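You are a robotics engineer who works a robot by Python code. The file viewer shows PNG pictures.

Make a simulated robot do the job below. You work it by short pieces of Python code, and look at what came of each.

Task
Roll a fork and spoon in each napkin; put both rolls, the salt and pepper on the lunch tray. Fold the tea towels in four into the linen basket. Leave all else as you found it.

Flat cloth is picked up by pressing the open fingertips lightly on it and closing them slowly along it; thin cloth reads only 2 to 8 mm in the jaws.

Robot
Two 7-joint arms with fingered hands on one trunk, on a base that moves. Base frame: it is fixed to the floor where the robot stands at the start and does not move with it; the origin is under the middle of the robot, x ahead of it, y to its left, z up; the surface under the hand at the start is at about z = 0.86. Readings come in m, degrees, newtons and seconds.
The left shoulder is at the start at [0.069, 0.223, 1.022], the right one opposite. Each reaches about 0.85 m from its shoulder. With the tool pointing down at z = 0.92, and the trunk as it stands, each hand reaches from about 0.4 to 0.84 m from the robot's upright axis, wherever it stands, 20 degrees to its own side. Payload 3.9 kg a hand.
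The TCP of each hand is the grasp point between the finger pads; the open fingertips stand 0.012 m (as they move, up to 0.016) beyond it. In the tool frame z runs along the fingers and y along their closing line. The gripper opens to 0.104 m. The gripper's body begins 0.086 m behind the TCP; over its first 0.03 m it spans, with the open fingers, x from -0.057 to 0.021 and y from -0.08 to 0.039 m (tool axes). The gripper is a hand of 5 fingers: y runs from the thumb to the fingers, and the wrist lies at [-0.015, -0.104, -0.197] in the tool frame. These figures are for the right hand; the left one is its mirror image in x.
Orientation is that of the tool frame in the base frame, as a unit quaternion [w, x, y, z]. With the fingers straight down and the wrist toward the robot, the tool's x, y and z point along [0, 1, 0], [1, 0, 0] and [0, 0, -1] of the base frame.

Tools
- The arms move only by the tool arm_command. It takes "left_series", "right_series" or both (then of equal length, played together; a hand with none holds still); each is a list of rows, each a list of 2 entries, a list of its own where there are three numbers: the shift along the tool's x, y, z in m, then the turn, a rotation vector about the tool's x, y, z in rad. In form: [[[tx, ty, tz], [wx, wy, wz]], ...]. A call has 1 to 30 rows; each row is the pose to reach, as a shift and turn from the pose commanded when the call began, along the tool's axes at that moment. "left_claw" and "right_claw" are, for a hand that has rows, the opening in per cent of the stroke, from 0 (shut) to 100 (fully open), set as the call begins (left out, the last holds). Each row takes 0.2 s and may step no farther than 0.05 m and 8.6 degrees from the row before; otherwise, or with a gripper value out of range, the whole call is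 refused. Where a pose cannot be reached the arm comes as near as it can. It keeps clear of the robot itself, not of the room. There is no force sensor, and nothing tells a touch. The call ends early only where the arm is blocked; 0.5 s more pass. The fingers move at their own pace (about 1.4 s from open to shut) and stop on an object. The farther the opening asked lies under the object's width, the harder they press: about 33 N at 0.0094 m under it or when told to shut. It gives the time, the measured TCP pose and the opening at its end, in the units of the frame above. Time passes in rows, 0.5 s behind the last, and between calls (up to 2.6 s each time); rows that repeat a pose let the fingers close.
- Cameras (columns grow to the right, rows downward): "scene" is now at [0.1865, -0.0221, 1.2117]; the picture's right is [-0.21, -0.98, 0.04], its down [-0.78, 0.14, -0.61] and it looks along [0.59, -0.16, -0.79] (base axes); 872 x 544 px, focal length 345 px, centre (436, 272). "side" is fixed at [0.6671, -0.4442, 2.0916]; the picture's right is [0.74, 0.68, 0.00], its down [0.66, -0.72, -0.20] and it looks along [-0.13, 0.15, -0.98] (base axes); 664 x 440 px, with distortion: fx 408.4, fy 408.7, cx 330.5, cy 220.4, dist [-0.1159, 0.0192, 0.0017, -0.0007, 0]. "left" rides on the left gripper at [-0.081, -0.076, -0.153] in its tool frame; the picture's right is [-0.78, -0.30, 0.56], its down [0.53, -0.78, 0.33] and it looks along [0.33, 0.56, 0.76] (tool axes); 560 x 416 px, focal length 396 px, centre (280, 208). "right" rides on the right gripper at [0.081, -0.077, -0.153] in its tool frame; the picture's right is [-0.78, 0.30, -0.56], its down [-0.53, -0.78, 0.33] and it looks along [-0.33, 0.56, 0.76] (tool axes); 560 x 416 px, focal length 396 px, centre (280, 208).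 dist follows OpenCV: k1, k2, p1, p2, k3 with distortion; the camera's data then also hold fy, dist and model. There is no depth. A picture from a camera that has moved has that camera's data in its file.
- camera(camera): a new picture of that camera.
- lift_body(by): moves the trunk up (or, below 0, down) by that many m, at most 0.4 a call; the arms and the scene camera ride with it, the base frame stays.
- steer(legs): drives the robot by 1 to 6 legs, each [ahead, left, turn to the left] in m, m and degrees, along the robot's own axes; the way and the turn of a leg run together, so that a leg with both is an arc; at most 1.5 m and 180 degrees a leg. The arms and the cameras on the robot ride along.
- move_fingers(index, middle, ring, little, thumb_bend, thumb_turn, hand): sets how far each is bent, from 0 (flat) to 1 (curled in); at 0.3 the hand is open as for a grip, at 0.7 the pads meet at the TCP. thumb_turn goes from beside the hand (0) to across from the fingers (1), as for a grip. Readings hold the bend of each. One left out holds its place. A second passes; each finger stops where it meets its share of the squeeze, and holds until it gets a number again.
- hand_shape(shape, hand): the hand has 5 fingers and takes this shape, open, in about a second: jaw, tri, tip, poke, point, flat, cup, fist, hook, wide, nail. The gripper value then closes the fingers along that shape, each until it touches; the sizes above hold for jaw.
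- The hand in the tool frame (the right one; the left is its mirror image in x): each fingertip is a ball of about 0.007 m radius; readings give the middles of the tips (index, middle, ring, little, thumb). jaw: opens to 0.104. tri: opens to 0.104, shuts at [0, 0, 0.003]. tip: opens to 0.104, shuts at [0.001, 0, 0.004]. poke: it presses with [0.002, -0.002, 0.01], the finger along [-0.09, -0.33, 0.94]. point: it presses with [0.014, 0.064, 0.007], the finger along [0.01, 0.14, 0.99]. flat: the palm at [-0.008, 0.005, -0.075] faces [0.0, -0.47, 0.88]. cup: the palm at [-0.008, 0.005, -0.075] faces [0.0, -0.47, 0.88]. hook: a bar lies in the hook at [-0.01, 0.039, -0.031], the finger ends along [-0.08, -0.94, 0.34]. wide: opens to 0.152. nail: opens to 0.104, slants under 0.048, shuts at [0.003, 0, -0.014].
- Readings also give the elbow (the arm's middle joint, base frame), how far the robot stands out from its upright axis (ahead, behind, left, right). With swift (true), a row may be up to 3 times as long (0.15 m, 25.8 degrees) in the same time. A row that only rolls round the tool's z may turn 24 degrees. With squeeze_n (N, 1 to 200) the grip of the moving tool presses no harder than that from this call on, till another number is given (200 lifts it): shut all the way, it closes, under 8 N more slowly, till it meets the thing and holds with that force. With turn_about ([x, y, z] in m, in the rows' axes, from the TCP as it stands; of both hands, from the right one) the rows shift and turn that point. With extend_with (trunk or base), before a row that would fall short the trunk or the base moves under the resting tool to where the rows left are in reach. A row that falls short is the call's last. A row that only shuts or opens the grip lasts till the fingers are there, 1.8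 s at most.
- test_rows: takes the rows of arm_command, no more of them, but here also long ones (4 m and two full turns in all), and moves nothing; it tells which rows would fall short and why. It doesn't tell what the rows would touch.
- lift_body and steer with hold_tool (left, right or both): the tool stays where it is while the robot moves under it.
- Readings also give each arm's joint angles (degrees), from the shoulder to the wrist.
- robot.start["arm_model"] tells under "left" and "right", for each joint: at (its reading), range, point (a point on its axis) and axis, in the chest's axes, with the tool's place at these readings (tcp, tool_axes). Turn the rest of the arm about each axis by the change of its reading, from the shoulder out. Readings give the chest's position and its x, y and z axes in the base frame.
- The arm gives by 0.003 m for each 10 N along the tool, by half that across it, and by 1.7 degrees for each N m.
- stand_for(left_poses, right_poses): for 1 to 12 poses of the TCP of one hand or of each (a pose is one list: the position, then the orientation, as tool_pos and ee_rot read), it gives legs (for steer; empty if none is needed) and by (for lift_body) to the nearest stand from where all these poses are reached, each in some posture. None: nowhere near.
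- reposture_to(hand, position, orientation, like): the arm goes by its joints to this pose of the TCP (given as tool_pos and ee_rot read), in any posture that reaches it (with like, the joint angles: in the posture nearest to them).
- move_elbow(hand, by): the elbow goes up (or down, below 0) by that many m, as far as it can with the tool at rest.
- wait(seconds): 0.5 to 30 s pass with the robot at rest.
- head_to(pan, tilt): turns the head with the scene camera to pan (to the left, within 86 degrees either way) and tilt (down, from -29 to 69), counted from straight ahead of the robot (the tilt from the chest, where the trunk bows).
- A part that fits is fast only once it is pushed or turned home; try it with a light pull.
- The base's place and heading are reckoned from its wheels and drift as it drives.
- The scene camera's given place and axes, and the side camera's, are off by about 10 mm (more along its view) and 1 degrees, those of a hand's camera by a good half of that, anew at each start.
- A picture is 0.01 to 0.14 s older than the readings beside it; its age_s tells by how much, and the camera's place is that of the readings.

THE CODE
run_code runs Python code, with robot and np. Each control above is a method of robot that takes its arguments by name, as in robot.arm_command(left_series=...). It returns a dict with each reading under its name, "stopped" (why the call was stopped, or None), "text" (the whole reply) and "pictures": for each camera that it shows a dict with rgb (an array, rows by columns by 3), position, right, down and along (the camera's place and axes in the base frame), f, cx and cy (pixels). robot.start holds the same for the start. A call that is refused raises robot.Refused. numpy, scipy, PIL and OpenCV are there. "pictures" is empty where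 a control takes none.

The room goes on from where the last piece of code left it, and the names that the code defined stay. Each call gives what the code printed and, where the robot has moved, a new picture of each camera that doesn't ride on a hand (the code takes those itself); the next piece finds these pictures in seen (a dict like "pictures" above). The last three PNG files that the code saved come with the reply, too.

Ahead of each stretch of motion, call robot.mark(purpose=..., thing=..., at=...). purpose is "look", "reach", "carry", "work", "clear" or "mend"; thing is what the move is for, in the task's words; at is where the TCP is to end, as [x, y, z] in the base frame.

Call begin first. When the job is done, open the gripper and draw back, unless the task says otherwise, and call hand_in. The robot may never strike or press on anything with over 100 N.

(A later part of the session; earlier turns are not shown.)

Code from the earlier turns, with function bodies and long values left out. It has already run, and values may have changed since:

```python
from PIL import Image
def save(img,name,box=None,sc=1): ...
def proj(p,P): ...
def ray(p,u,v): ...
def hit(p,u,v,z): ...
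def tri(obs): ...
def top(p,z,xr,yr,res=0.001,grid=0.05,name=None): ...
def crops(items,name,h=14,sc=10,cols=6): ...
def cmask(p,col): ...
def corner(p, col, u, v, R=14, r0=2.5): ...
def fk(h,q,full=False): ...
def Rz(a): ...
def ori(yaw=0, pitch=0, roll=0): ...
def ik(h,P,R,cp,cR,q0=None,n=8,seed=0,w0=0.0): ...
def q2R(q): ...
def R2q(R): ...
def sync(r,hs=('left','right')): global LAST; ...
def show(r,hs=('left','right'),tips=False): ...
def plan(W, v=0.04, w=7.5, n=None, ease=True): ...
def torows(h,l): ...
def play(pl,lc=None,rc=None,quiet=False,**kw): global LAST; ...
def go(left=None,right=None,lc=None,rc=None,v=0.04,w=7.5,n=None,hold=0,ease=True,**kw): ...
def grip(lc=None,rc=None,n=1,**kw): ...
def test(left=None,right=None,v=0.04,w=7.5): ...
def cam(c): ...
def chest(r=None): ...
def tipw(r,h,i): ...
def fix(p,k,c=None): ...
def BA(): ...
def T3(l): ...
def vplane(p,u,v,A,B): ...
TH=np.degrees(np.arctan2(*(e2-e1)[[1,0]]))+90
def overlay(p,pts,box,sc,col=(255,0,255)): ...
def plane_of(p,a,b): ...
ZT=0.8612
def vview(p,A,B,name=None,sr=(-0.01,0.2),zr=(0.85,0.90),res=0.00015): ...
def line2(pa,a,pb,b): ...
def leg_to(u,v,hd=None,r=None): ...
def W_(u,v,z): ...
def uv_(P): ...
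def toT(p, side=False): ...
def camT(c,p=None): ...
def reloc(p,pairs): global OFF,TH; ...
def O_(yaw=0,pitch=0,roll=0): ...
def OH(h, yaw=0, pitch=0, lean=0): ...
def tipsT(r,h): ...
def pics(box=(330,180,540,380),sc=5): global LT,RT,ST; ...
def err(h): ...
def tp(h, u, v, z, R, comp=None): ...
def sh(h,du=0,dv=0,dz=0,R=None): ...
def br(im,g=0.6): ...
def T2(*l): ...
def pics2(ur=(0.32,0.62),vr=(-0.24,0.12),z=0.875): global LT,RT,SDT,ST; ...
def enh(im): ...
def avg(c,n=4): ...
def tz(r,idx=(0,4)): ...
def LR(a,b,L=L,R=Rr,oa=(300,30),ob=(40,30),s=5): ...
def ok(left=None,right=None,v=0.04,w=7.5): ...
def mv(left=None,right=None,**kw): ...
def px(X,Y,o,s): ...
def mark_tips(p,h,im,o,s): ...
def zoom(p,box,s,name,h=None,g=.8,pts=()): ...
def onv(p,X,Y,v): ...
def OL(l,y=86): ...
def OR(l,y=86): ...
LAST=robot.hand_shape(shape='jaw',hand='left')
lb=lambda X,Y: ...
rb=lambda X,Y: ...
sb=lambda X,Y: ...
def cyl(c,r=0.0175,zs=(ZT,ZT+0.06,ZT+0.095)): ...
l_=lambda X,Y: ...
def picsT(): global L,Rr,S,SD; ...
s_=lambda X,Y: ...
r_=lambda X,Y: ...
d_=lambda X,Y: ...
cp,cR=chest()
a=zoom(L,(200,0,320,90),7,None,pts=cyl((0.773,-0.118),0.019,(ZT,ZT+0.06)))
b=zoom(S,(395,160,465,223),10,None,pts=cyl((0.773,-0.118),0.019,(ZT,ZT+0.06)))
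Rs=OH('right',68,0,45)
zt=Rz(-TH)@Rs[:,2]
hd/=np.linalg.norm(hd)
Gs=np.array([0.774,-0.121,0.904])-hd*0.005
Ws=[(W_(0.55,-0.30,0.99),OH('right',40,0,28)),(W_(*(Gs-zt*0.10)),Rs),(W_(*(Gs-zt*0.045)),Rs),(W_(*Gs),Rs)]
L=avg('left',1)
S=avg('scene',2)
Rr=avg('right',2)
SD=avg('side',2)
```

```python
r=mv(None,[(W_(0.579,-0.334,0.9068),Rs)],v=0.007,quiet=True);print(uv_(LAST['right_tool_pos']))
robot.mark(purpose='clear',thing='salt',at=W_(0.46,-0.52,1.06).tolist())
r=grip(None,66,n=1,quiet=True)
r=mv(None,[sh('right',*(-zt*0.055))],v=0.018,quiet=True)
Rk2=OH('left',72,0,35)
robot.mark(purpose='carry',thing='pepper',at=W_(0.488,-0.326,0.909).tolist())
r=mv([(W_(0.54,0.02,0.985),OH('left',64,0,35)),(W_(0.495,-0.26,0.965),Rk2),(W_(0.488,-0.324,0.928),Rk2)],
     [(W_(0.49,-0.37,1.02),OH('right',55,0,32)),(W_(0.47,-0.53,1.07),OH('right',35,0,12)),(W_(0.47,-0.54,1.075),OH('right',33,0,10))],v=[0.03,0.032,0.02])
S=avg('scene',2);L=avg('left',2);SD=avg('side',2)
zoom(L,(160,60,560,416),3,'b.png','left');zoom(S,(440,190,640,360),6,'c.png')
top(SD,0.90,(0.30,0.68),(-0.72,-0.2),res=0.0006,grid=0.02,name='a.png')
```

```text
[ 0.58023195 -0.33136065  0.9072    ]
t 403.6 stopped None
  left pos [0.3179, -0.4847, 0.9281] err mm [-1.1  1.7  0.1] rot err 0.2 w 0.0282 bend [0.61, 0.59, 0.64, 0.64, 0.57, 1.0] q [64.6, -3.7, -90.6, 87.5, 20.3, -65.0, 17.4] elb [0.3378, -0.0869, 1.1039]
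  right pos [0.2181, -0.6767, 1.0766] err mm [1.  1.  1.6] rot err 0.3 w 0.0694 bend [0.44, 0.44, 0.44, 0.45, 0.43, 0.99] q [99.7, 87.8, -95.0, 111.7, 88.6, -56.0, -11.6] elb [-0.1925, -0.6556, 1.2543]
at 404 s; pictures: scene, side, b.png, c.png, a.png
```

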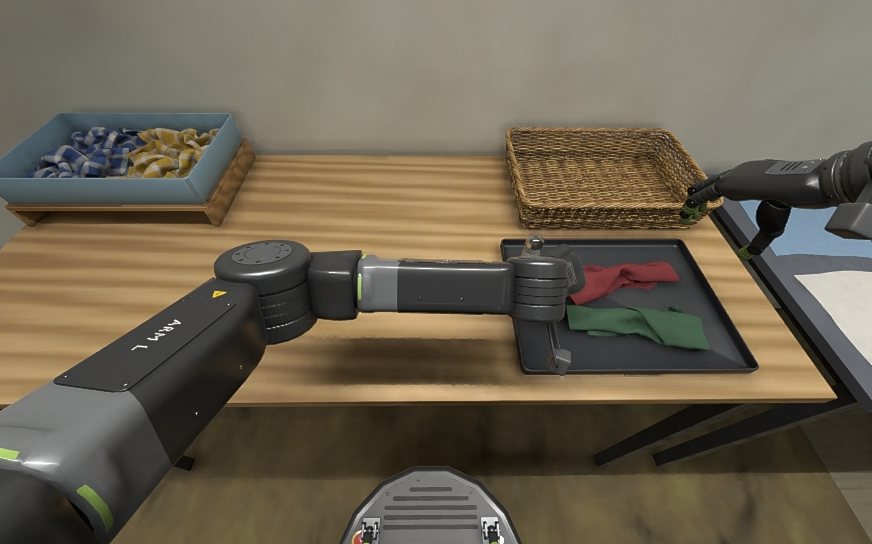

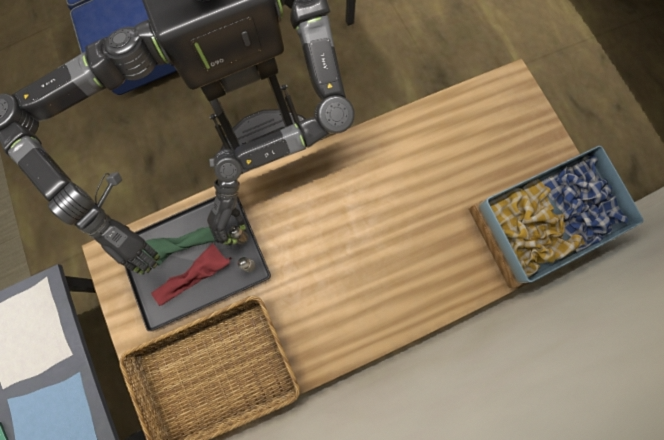

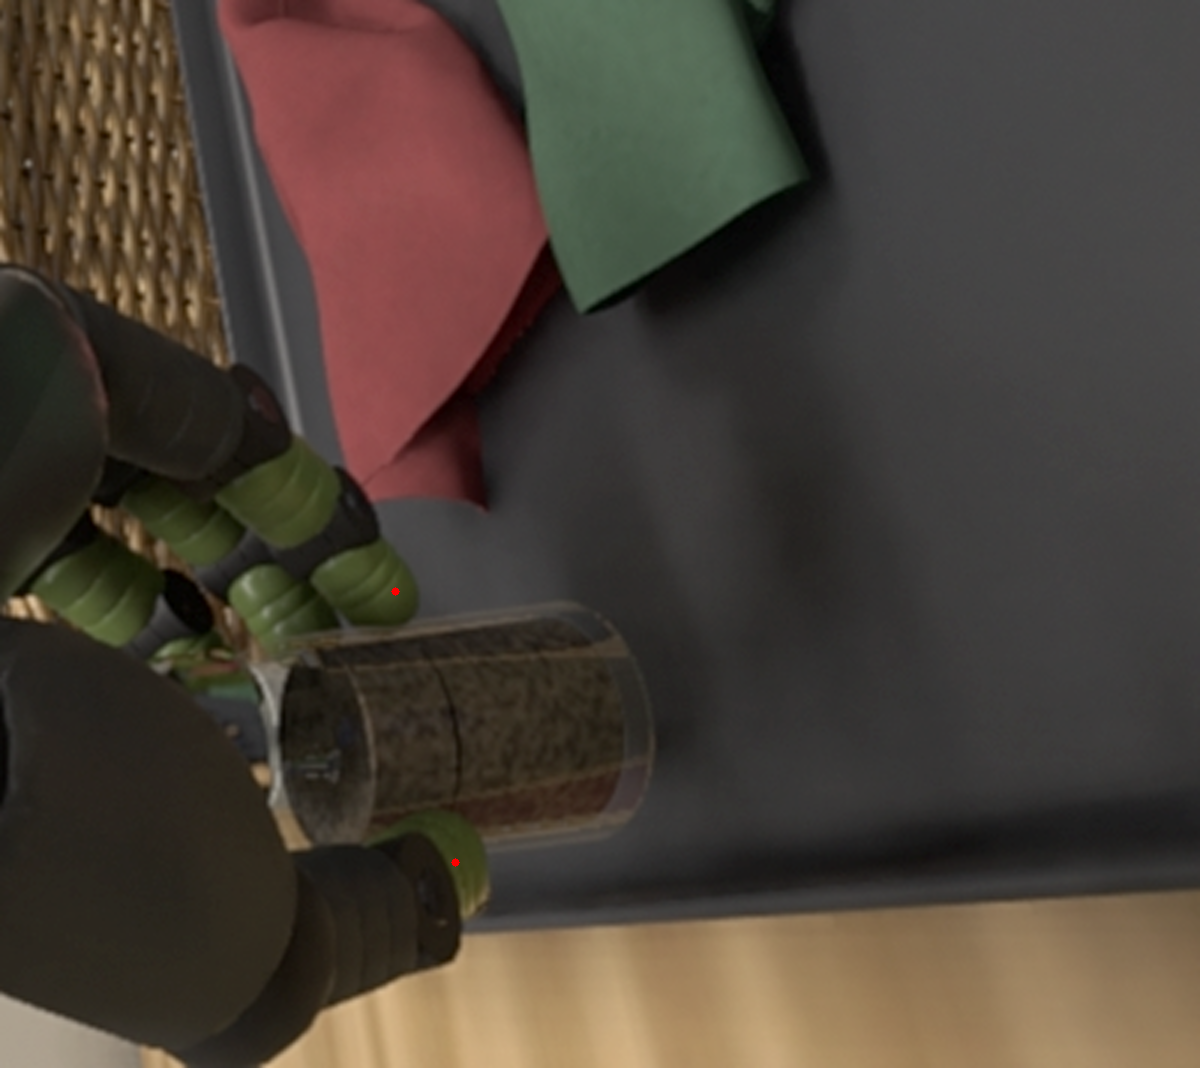

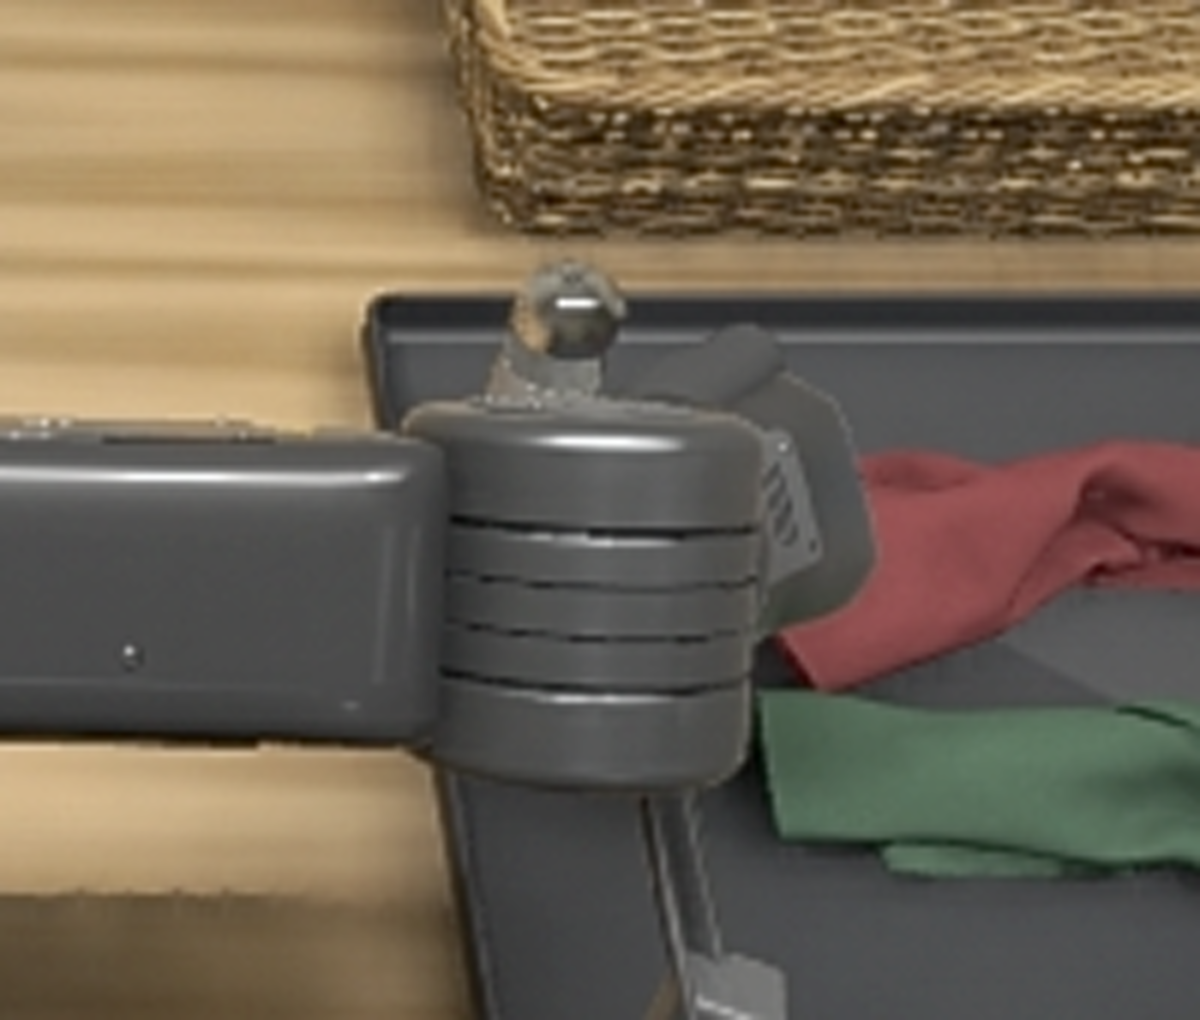

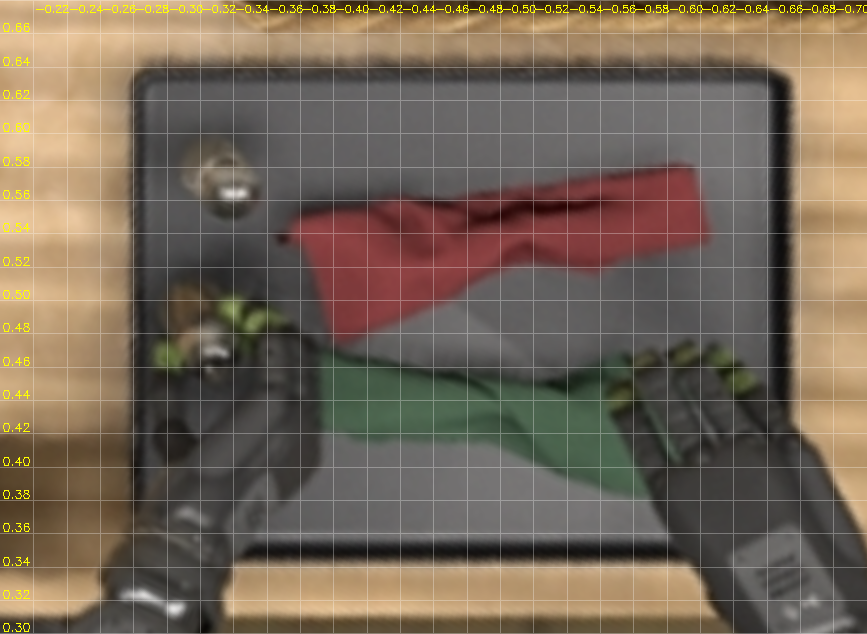

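```python
l_=lambda X,Y:(L,*px(X,Y,(160,60),3))
sdp=lambda u,v:(SD,*proj(SD,np.array([u,v,0.90])))
print('base');b_=T2(l_(597,720),sdp(0.497,-0.315))
print('fill top');t_=T2(l_(327,752),sdp(0.48,-0.323))
print('cap');c_=T2(l_(205,750),sdp(0.468,-0.330))
ax=(c_-b_)/np.linalg.norm(c_-b_);print(ax,np.degrees(np.arccos(ax[2])))
a=zoom(SD,(220,215,265,280),14,None,g=.6)
b=zoom(L,(200,230,400,382),6,None,g=.5,pts=cyl((0.494,-0.320),0.02,(0.8846,0.8846+0.052)))
Image.fromarray(np.hstack([a,b[:910]])).save('a.png')
```

```text
base
[ 0.4935 -0.3171  0.885 ] [[-0.0, -0.0], [0.0, -0.0]]
fill top
[ 0.4894 -0.3177  0.9382] [[0.3, 1.0], [-0.2, 0.1]]
cap
[ 0.4833 -0.3205  0.9593] [[-0.1, -0.5], [0.1, -0.0]]
[-0.13533977 -0.04487797  0.98978236] 8.197538493485569
at 404 s; pictures: a.png
```

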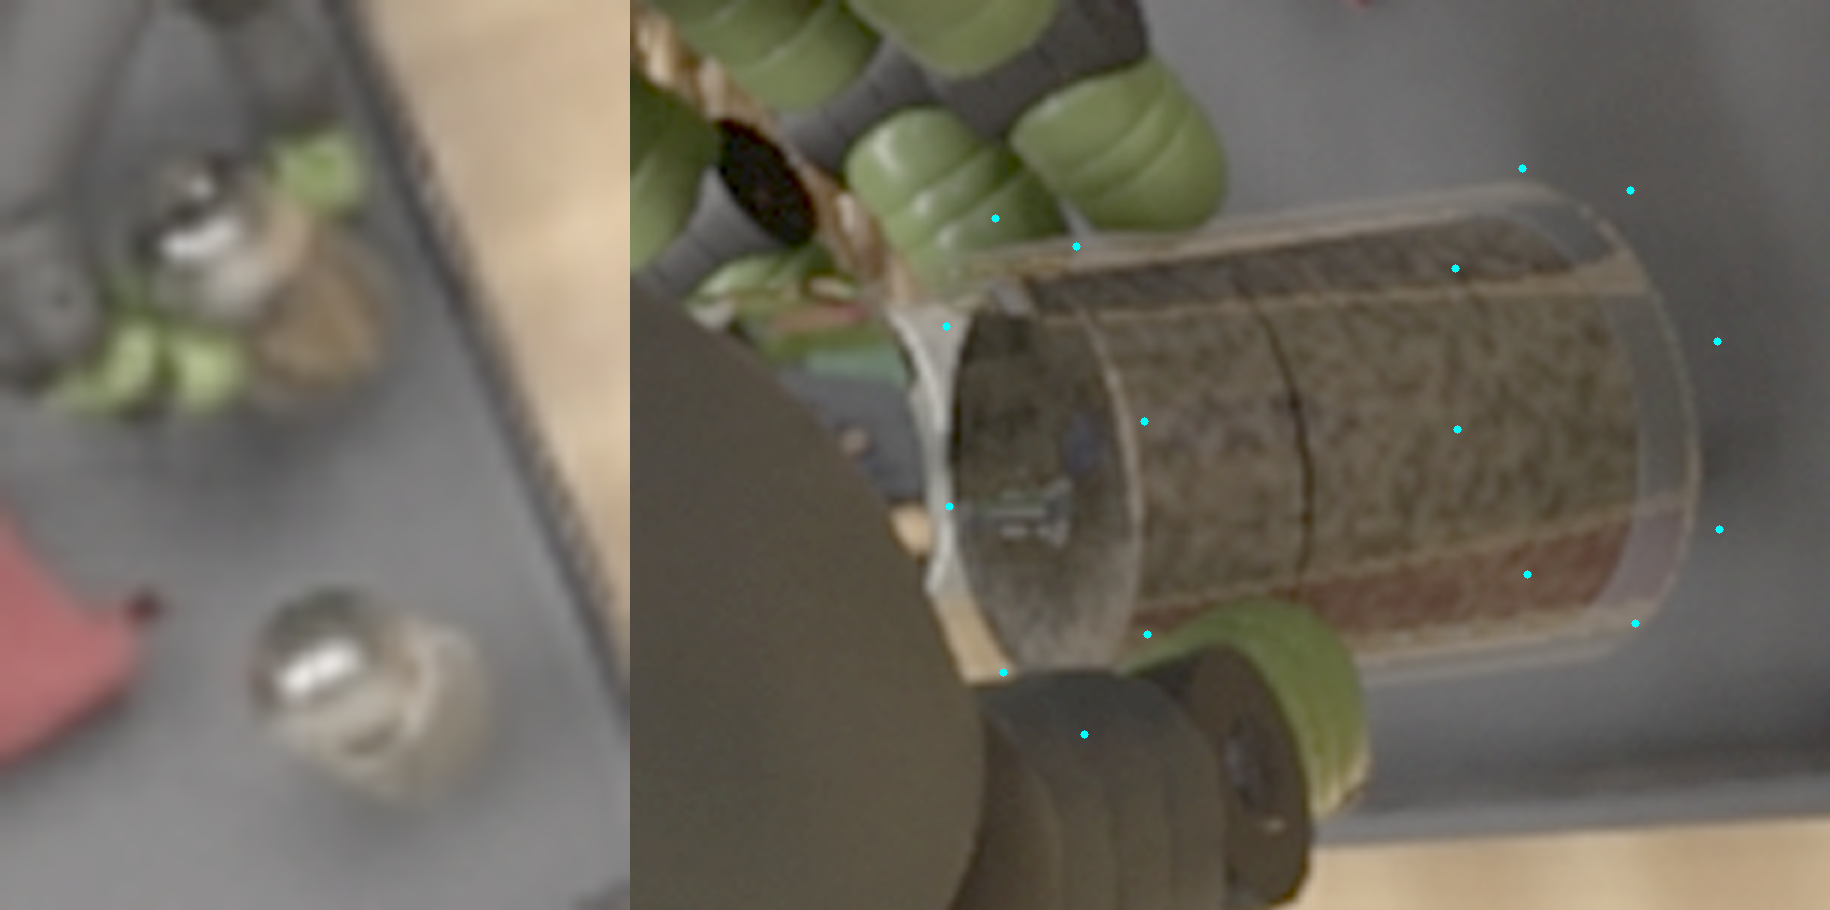

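```python
Rk3=OH('left',72,0,30)
r=mv([(W_(0.489,-0.328,0.9075),Rk3)],None,v=0.007,w=2.5,quiet=True);print(uv_(LAST['left_tool_pos']))
robot.mark(purpose='clear',thing='pepper',at=W_(0.46,0.10,1.06).tolist())
r=grip(64,None,n=1,quiet=True)
ztl=Rz(-TH)@Rk3[:,2]
r=mv([sh('left',*(-ztl*0.06)),(W_(0.44,-0.27,1.02),OH('left',62,0,22)),(W_(0.45,0.08,1.07),OH('left',30,5,5))],None,v=[0.018,0.035,0.048])
picsT()
save(br(S['rgb'],.8),'b.png',sc=1.8)
```

```text
[ 0.49013743 -0.3268809   0.9093    ]
t 410.8 stopped None
  left pos [0.4419, -0.0981, 1.0687] err mm [-1.7  2.1 -1.3] rot err 0.2 w 0.0672 bend [0.45, 0.45, 0.44, 0.46, 0.44, 0.99] q [57.8, 66.6, -51.1, 131.8, 61.4, -70.2, 30.3] elb [0.3159, 0.2897, 1.1809]
at 411 s; pictures: scene, side, c.png, a.png, b.png
```

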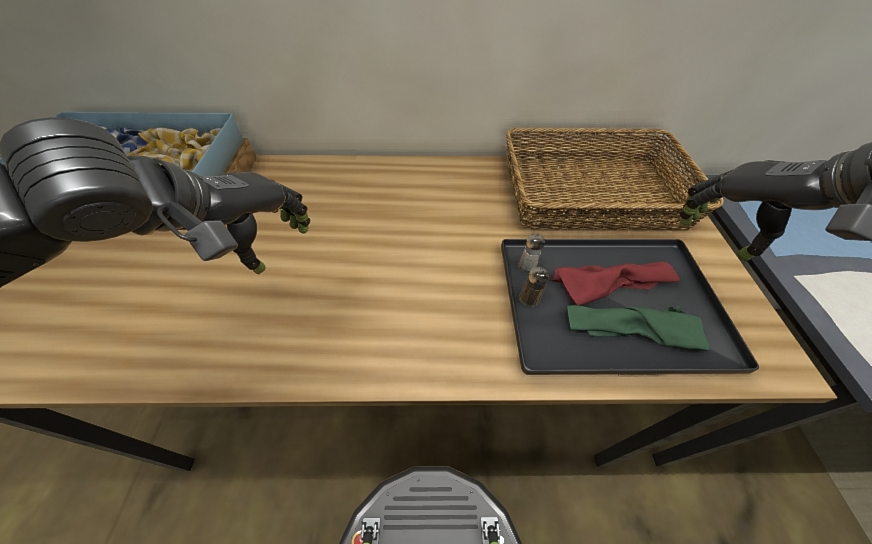

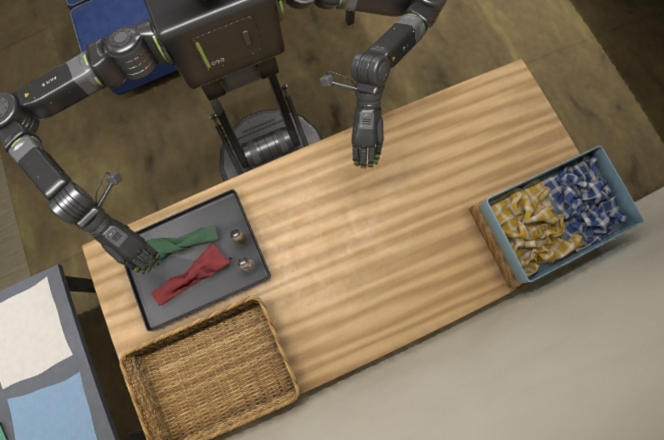

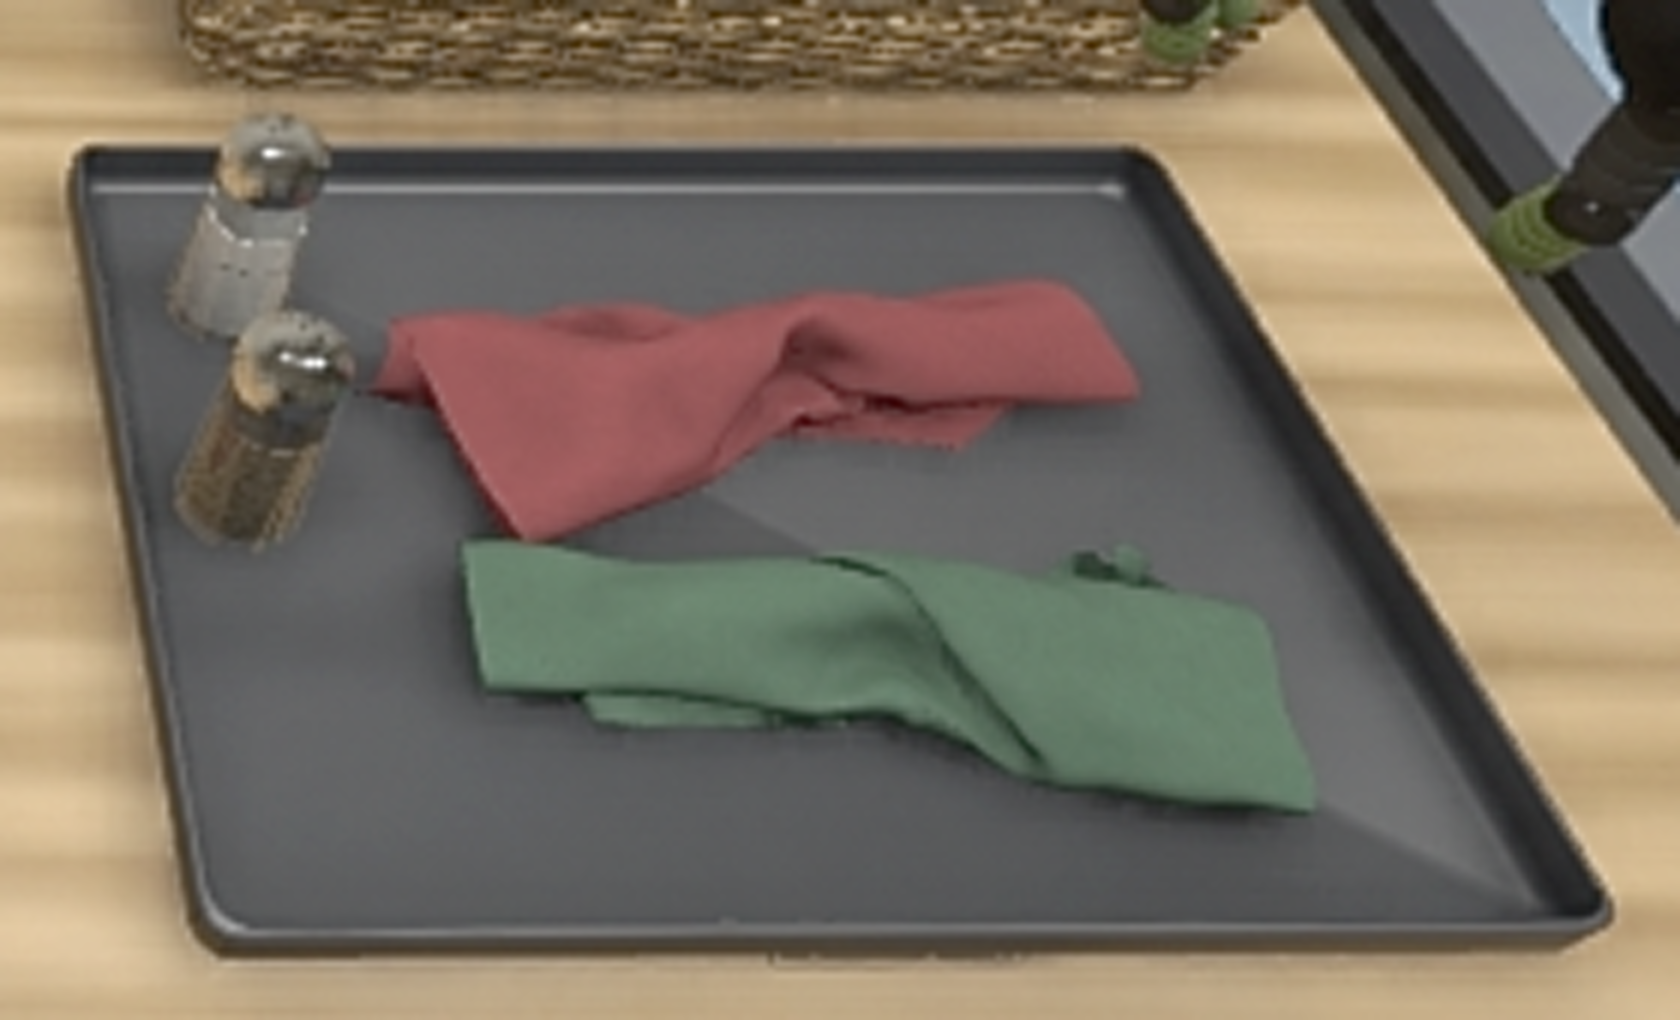

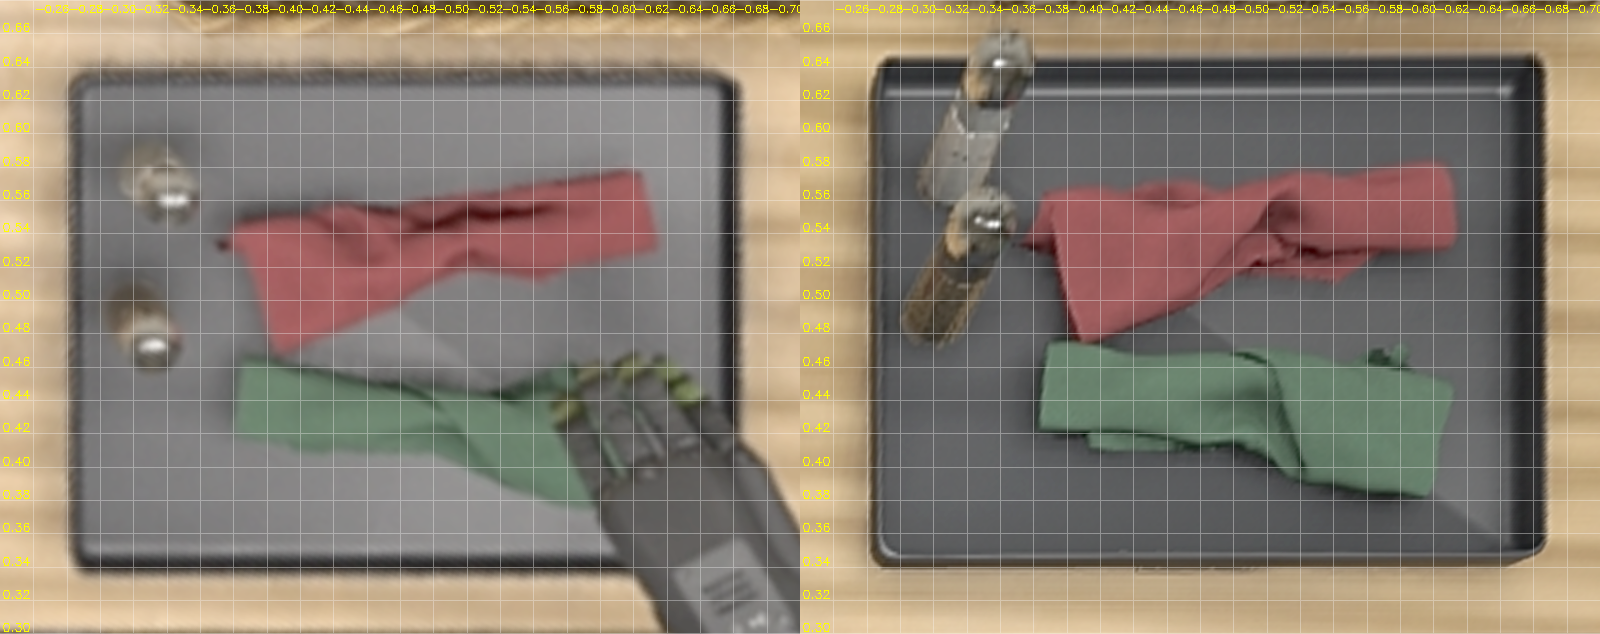

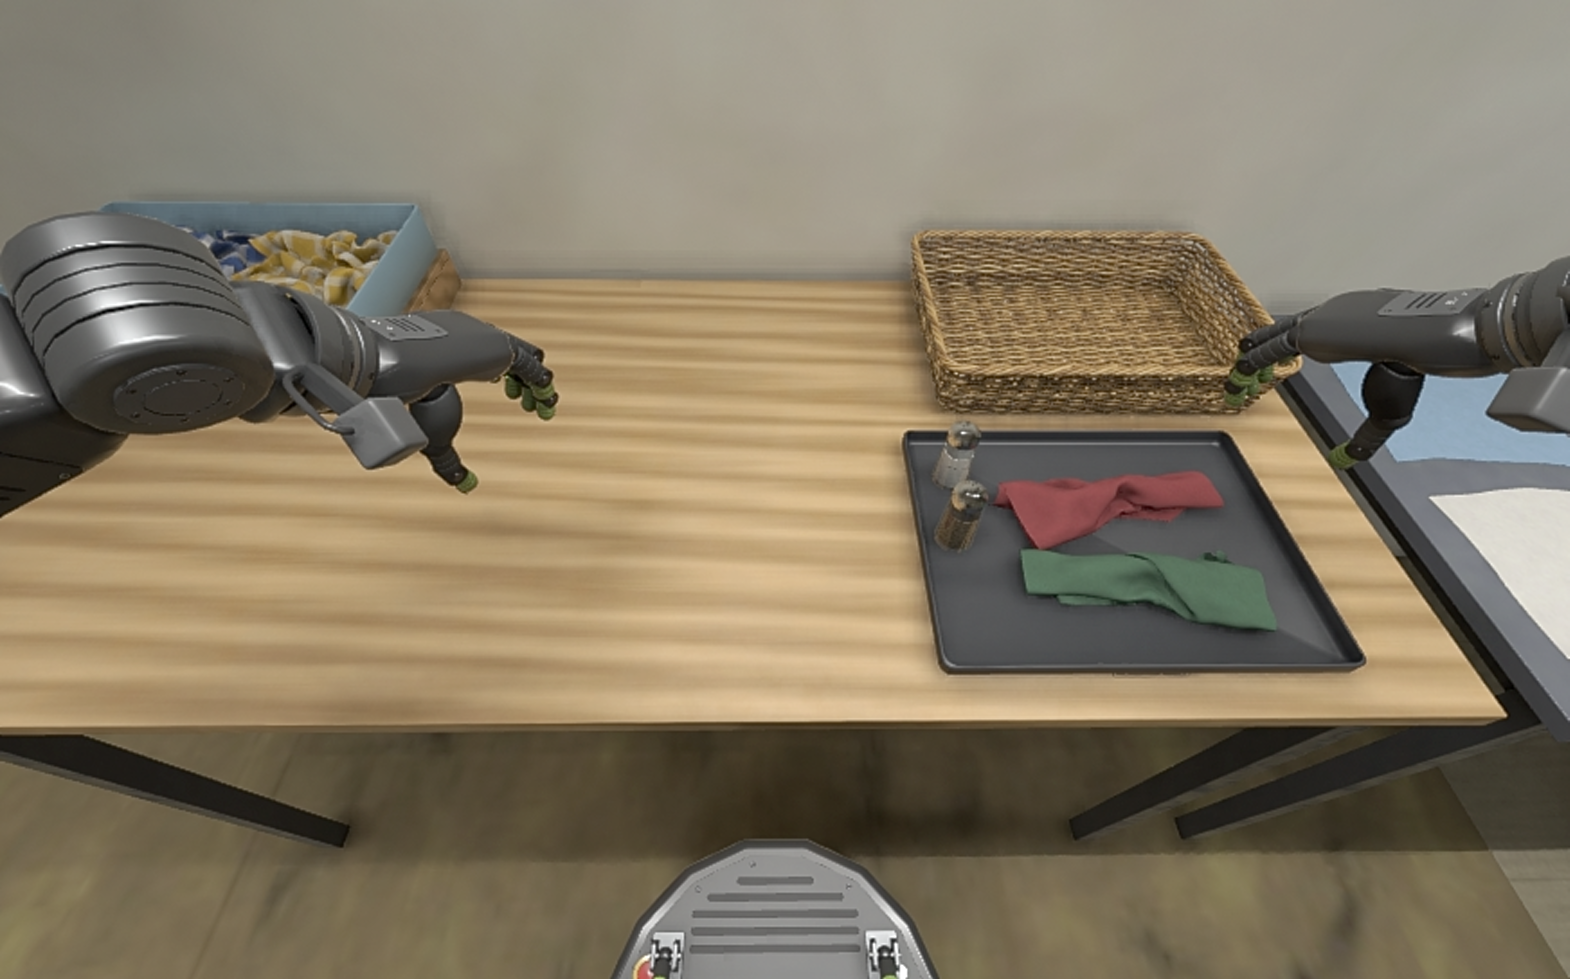

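```python
SD=avg('side',6)
top(SD,0.955,(0.66,1.0),(0.32,0.85),res=0.0004,grid=0.05,name='a.png')
print(LAST['text'])
```

```text
time: 410.8
left_tool_pos: [0.4419, -0.0981, 1.0687]
left_ee_rot: [0.029, 0.946, 0.317, 0.055]
left_width: 0.0672
left_shape: jaw
left_bend: [0.45, 0.45, 0.44, 0.46, 0.44, 0.99]
left_fingertips: [[-0.0065, 0.0405, 0.0045], [0.0109, 0.0404, 0.0033], [0.0275, 0.0404, 0.0002], [0.0421, 0.0387, -0.0104], [0.0005, -0.0407, 0.0036]]
left_joint angles: [57.8, 66.6, -51.1, 131.8, 61.4, -70.2, 30.3]
left_elbow: [0.3159, 0.2897, 1.1809]
right_tool_pos: [0.2163, -0.6757, 1.0762]
right_ee_rot: [0.069, 0.641, 0.763, -0.057]
right_width: 0.0694
right_shape: jaw
right_bend: [0.44, 0.44, 0.44, 0.45, 0.43, 0.99]
right_fingertips: [[0.0063, 0.0418, 0.0037], [-0.0112, 0.0407, 0.0045], [-0.0282, 0.0426, 0.0006], [-0.0415, 0.0419, -0.0119], [0.0, -0.0426, 0.0028]]
right_joint angles: [99.6, 87.9, -95.1, 111.5, 88.8, -55.8, -12.0]
right_elbow: [-0.191, -0.657, 1.2527]
left joints allow a turn about the tool's z of: [210.0, -120.0]
trunk travel left (down, up): [-0.362, 0.029]
robot x, y, heading: [-0.0143, -0.132, -23.1]
stands out: [0.496, 0.325, 0.591, 0.613]
chest position: [-0.0415, -0.1234, 1.2485]
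chest axes: [[0.9199, -0.3922, -0.0039], [0.3922, 0.9199, 0.0006], [0.0034, -0.002, 1.0]]
head pan, tilt: [0.0, 52.0]
at 411 s; pictures: a.png
```

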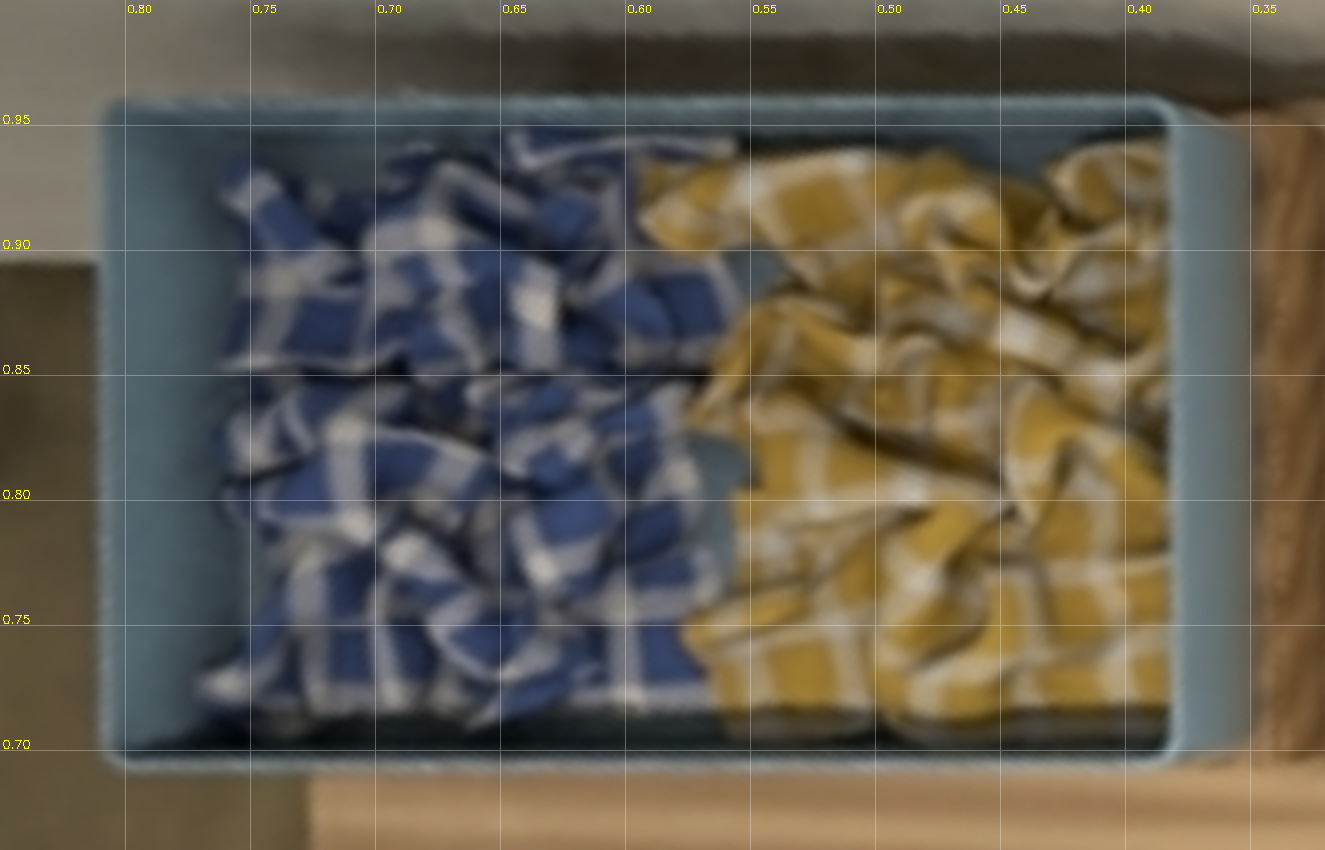

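```python
robot.mark(purpose='reach',thing='yellow tea towel',at=W_(0.74,0.42,1.0).tolist())
leg=leg_to(0.025,0.46,hd=TH);print(leg)
r=robot.steer(legs=[leg]);sync(r);print(r['time'],r['robot x, y, heading'],r['stopped'],uv_([*r['robot x, y, heading'][:2],0]))
print(uv_(LAST['left_tool_pos']),uv_(LAST['right_tool_pos']))
S=avg('scene',4);L=avg('left',2);Rr=avg('right',2);SD=avg('side',2)
save(br(S['rgb'],.8),'c.png',sc=1.8);save(br(np.hstack([L['rgb'],Rr['rgb']]),.7),'b.png',sc=1.6)
top(S,0.955,(0.66,1.0),(0.32,0.85),res=0.0004,grid=0.05,name='a.png')
```

```text
[-0.015997941969659243, 0.5900626367101495, -0.1639942898741964]
414.2 [0.2078, 0.4292, -23.9] None [0.02422829 0.47325502 0.        ]
[0.43659386 0.68254249 1.0703    ] [0.44403982 0.06061767 1.0774    ]
at 414 s; pictures: scene, side, c.png, b.png, a.png
```

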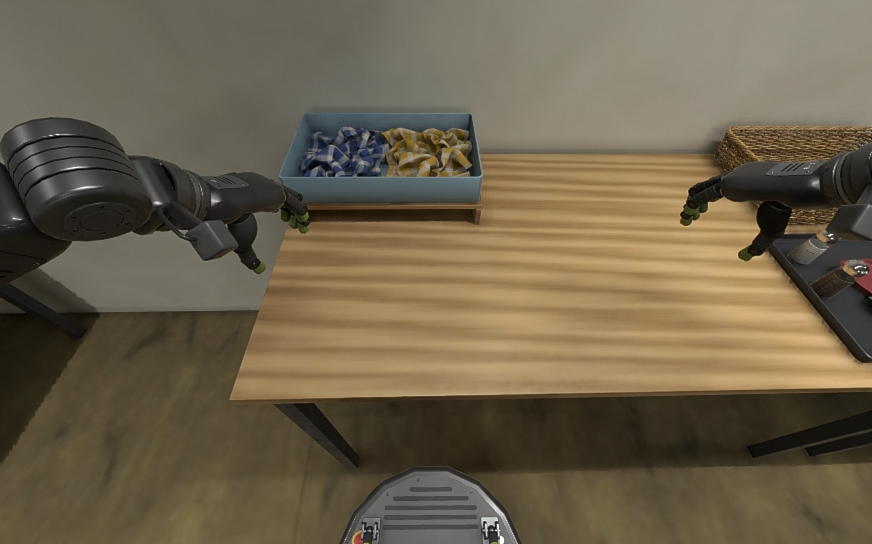

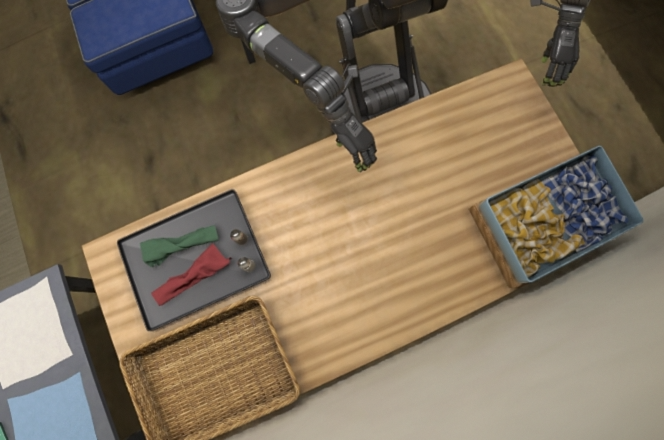

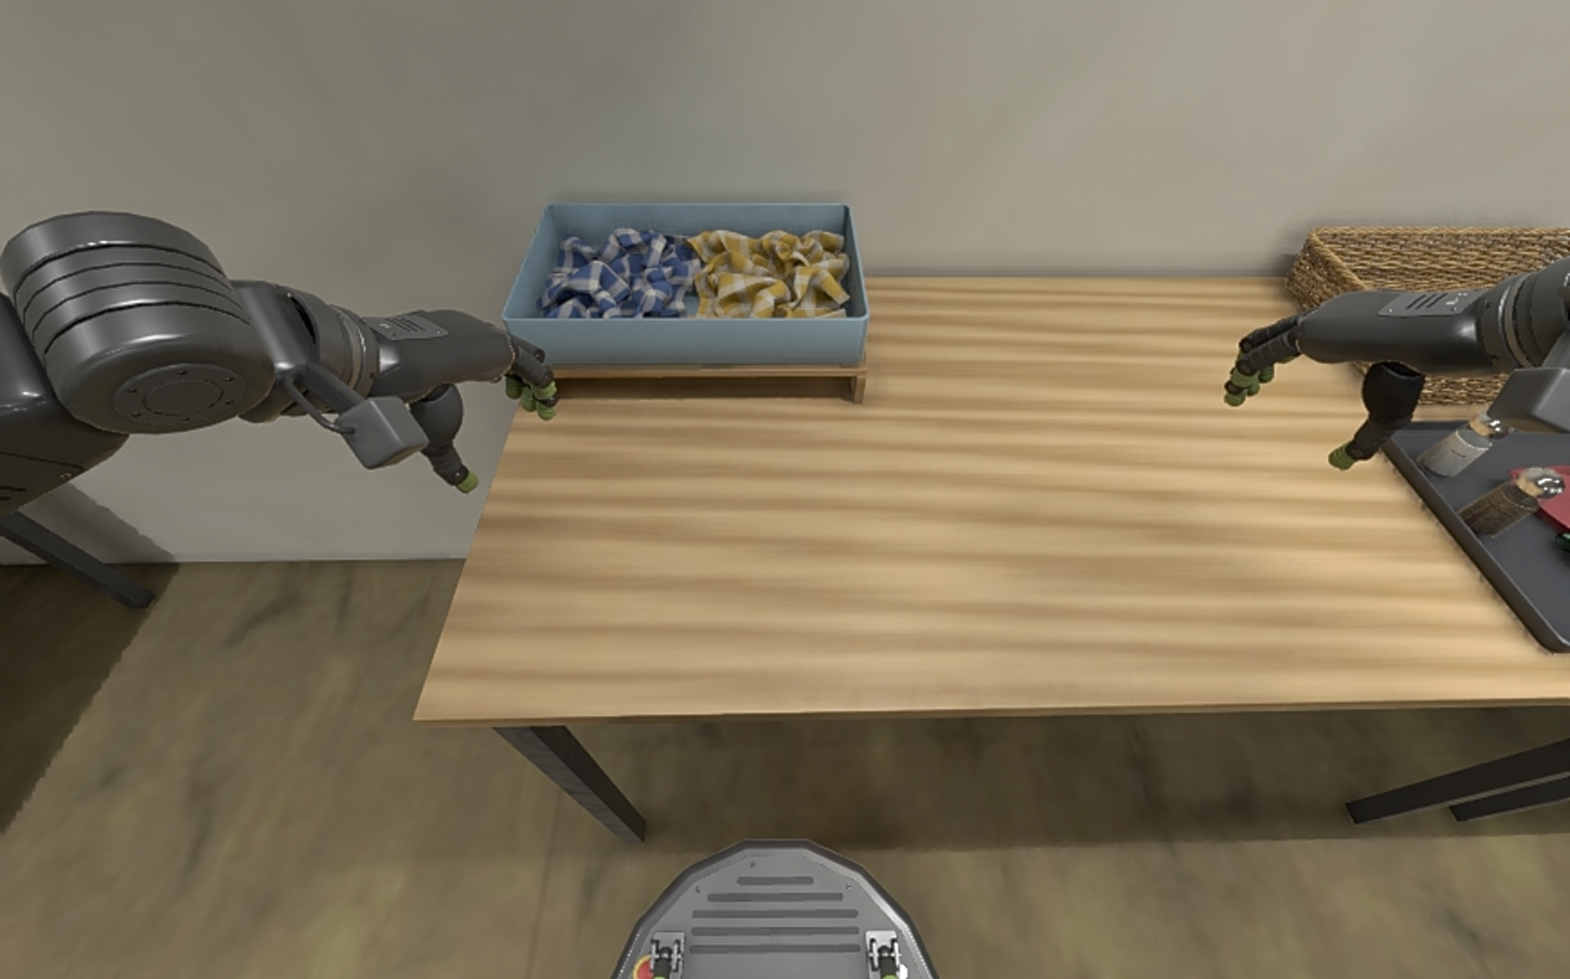

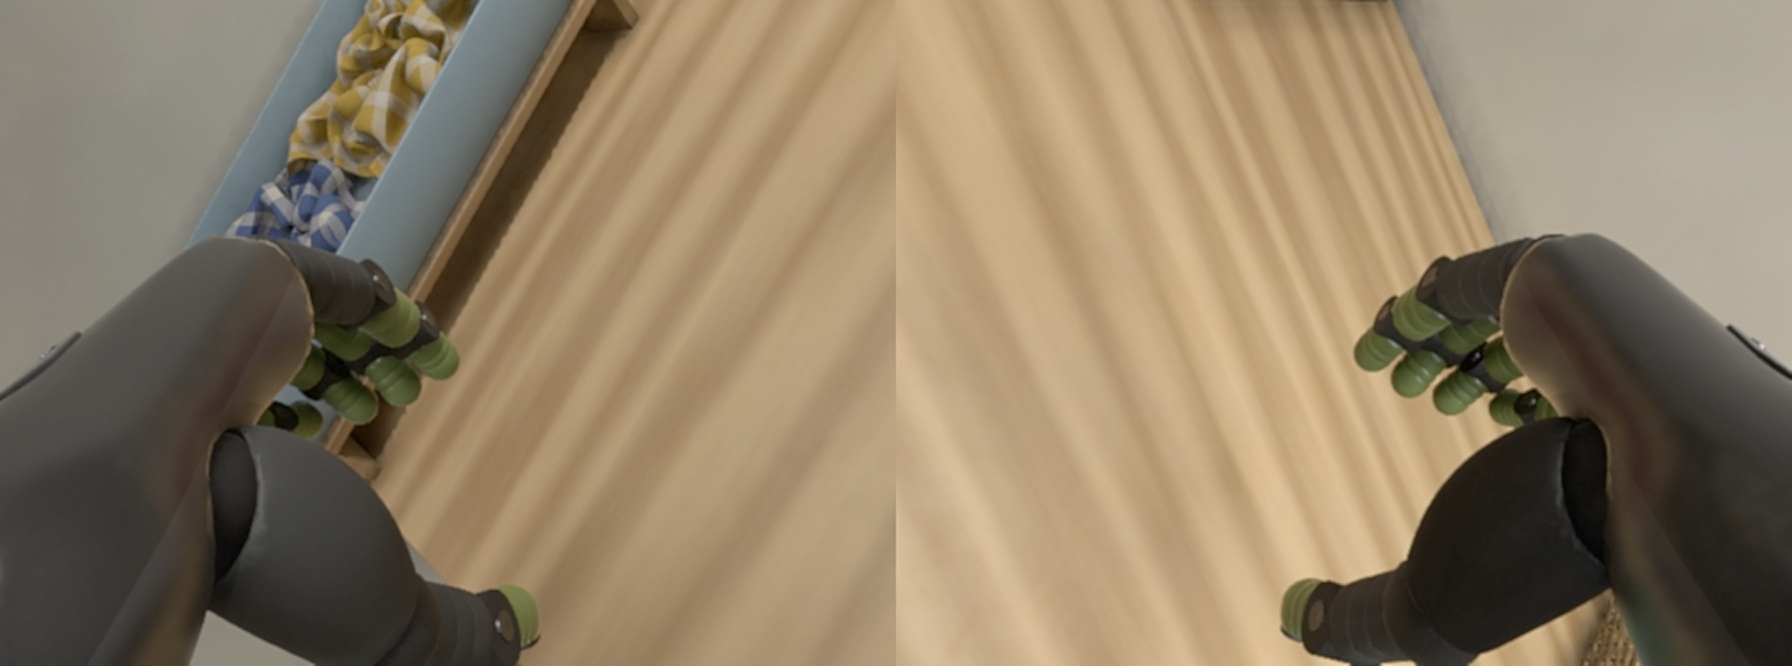

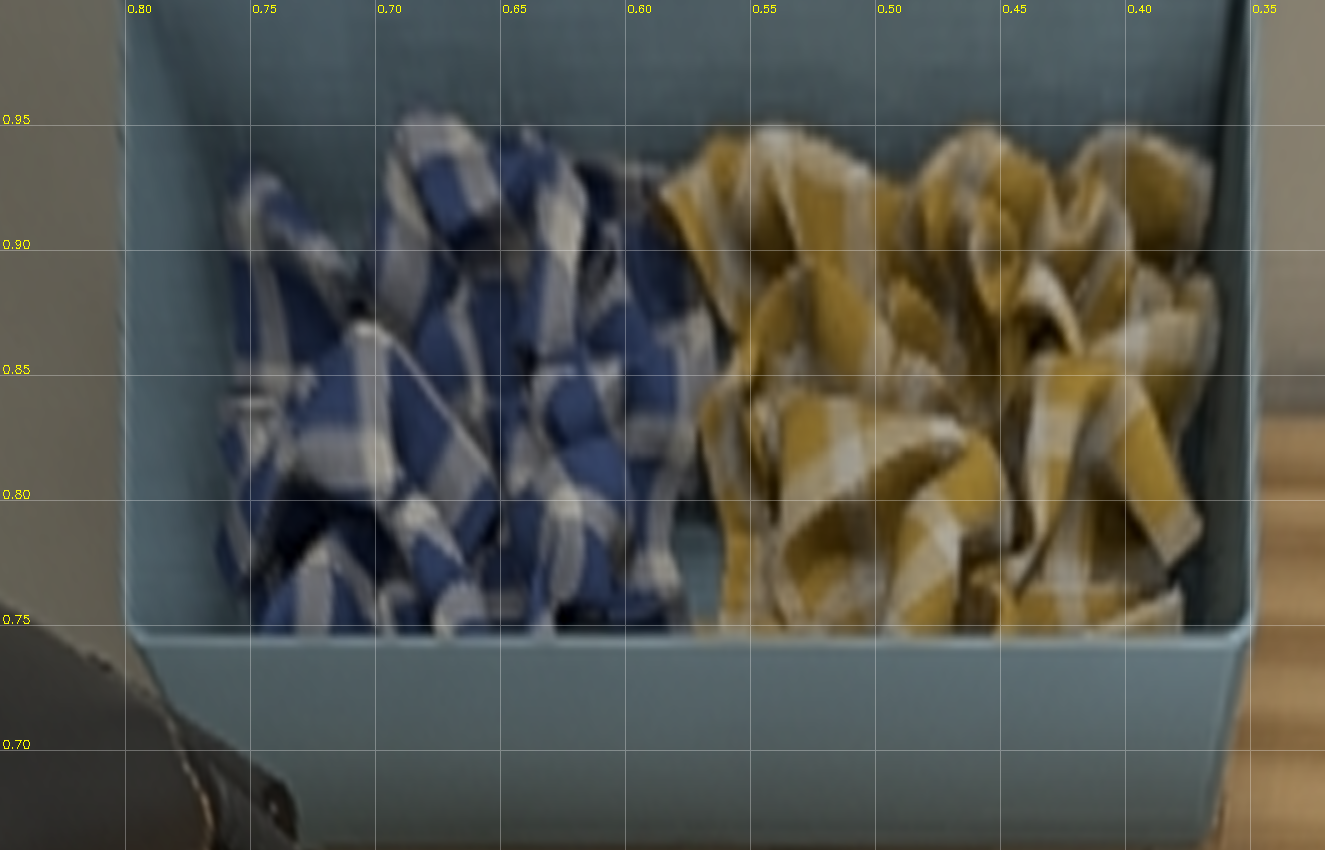

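```python
sb=lambda X,Y:(S,*px(X,Y,(0,0),1.8))
print('table FL',hit(*sb(414,719),ZT),'front edge',hit(*sb(1500,699),ZT),'rim',hit(*sb(868,318),0.992),hit(*sb(502,320),0.992),hit(*sb(849,204),0.992),hit(*sb(547,205),0.992))
WL=[(W_(0.60,0.66,1.085),OH('left',32,8,3)),(W_(0.775,0.61,1.06),OH('left',35,8,0))]
WR=[(W_(0.58,0.25,1.09),OH('right',33,5,5)),(W_(0.775,0.41,1.06),OH('right',35,8,0))]
robot.mark(purpose='reach',thing='yellow tea towel',at=W_(0.75,0.43,0.95).tolist())
r=mv(WL,WR,lc=45,rc=45,v=0.04)
L=avg('left',3);Rr=avg('right',3);S=avg('scene',2)
save(br(L['rgb'],.7),'a.png',sc=2.6);save(br(Rr['rgb'],.7),'b.png',sc=2.6)
a=top(L,0.945,(0.68,0.97),(0.34,0.66),res=0.0004,grid=0.02);b=top(Rr,0.945,(0.68,0.97),(0.34,0.66),res=0.0004,grid=0.02)
Image.fromarray(br(np.hstack([a,b]),.7)).save('c.png')
```

```text
table FL [0.29421444 0.79343185 0.8612    ] front edge [ 0.29309129 -0.2078465   0.8612    ] rim [0.69510924 0.35968058 0.992     ] [0.69253549 0.77184559 0.992     ] [0.95209678 0.3588014  0.992     ] [0.94641282 0.77480659 0.992     ]
left hand would fall short: row 14 (row 14: the arm is stretched; short by 0.005 m and 0.0 degrees; the last pose is in reach with the trunk moved by -0.05 m; with extend_with the robot looks for a place from which the rows are in reach)
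right hand would fall short: row 14 (row 14: the arm is stretched; short by 0.019 m and 0.0 degrees; the last pose is in reach with the trunk moved by -0.2 m; with extend_with the robot looks for a place from which the rows are in reach)
left fingertips at the last pose, as now bent (base frame): [[0.966, 0.219, 1.06], [0.98, 0.228, 1.06], [0.994, 0.236, 1.064], [1.005, 0.247, 1.075], [0.929, 0.291, 1.05]]
right fingertips at the last pose, as now bent (base frame): [[0.913, 0.085, 1.061], [0.916, 0.069, 1.061], [0.92, 0.052, 1.064], [0.921, 0.038, 1.077], [0.832, 0.063, 1.05]]
Traceback (most recent call last):
  File "code155", line 7, in <module>
    r=mv(WL,WR,lc=45,rc=45,v=0.04)
  File "code92", line 9, in mv
    if not ok(left,right): raise RuntimeError('not in reach')
                           ^^^^^^^^^^^^^^^^^^^^^^^^^^^^^^^^^^
RuntimeError: not in reach
at 414 s; pictures: scene, side
```

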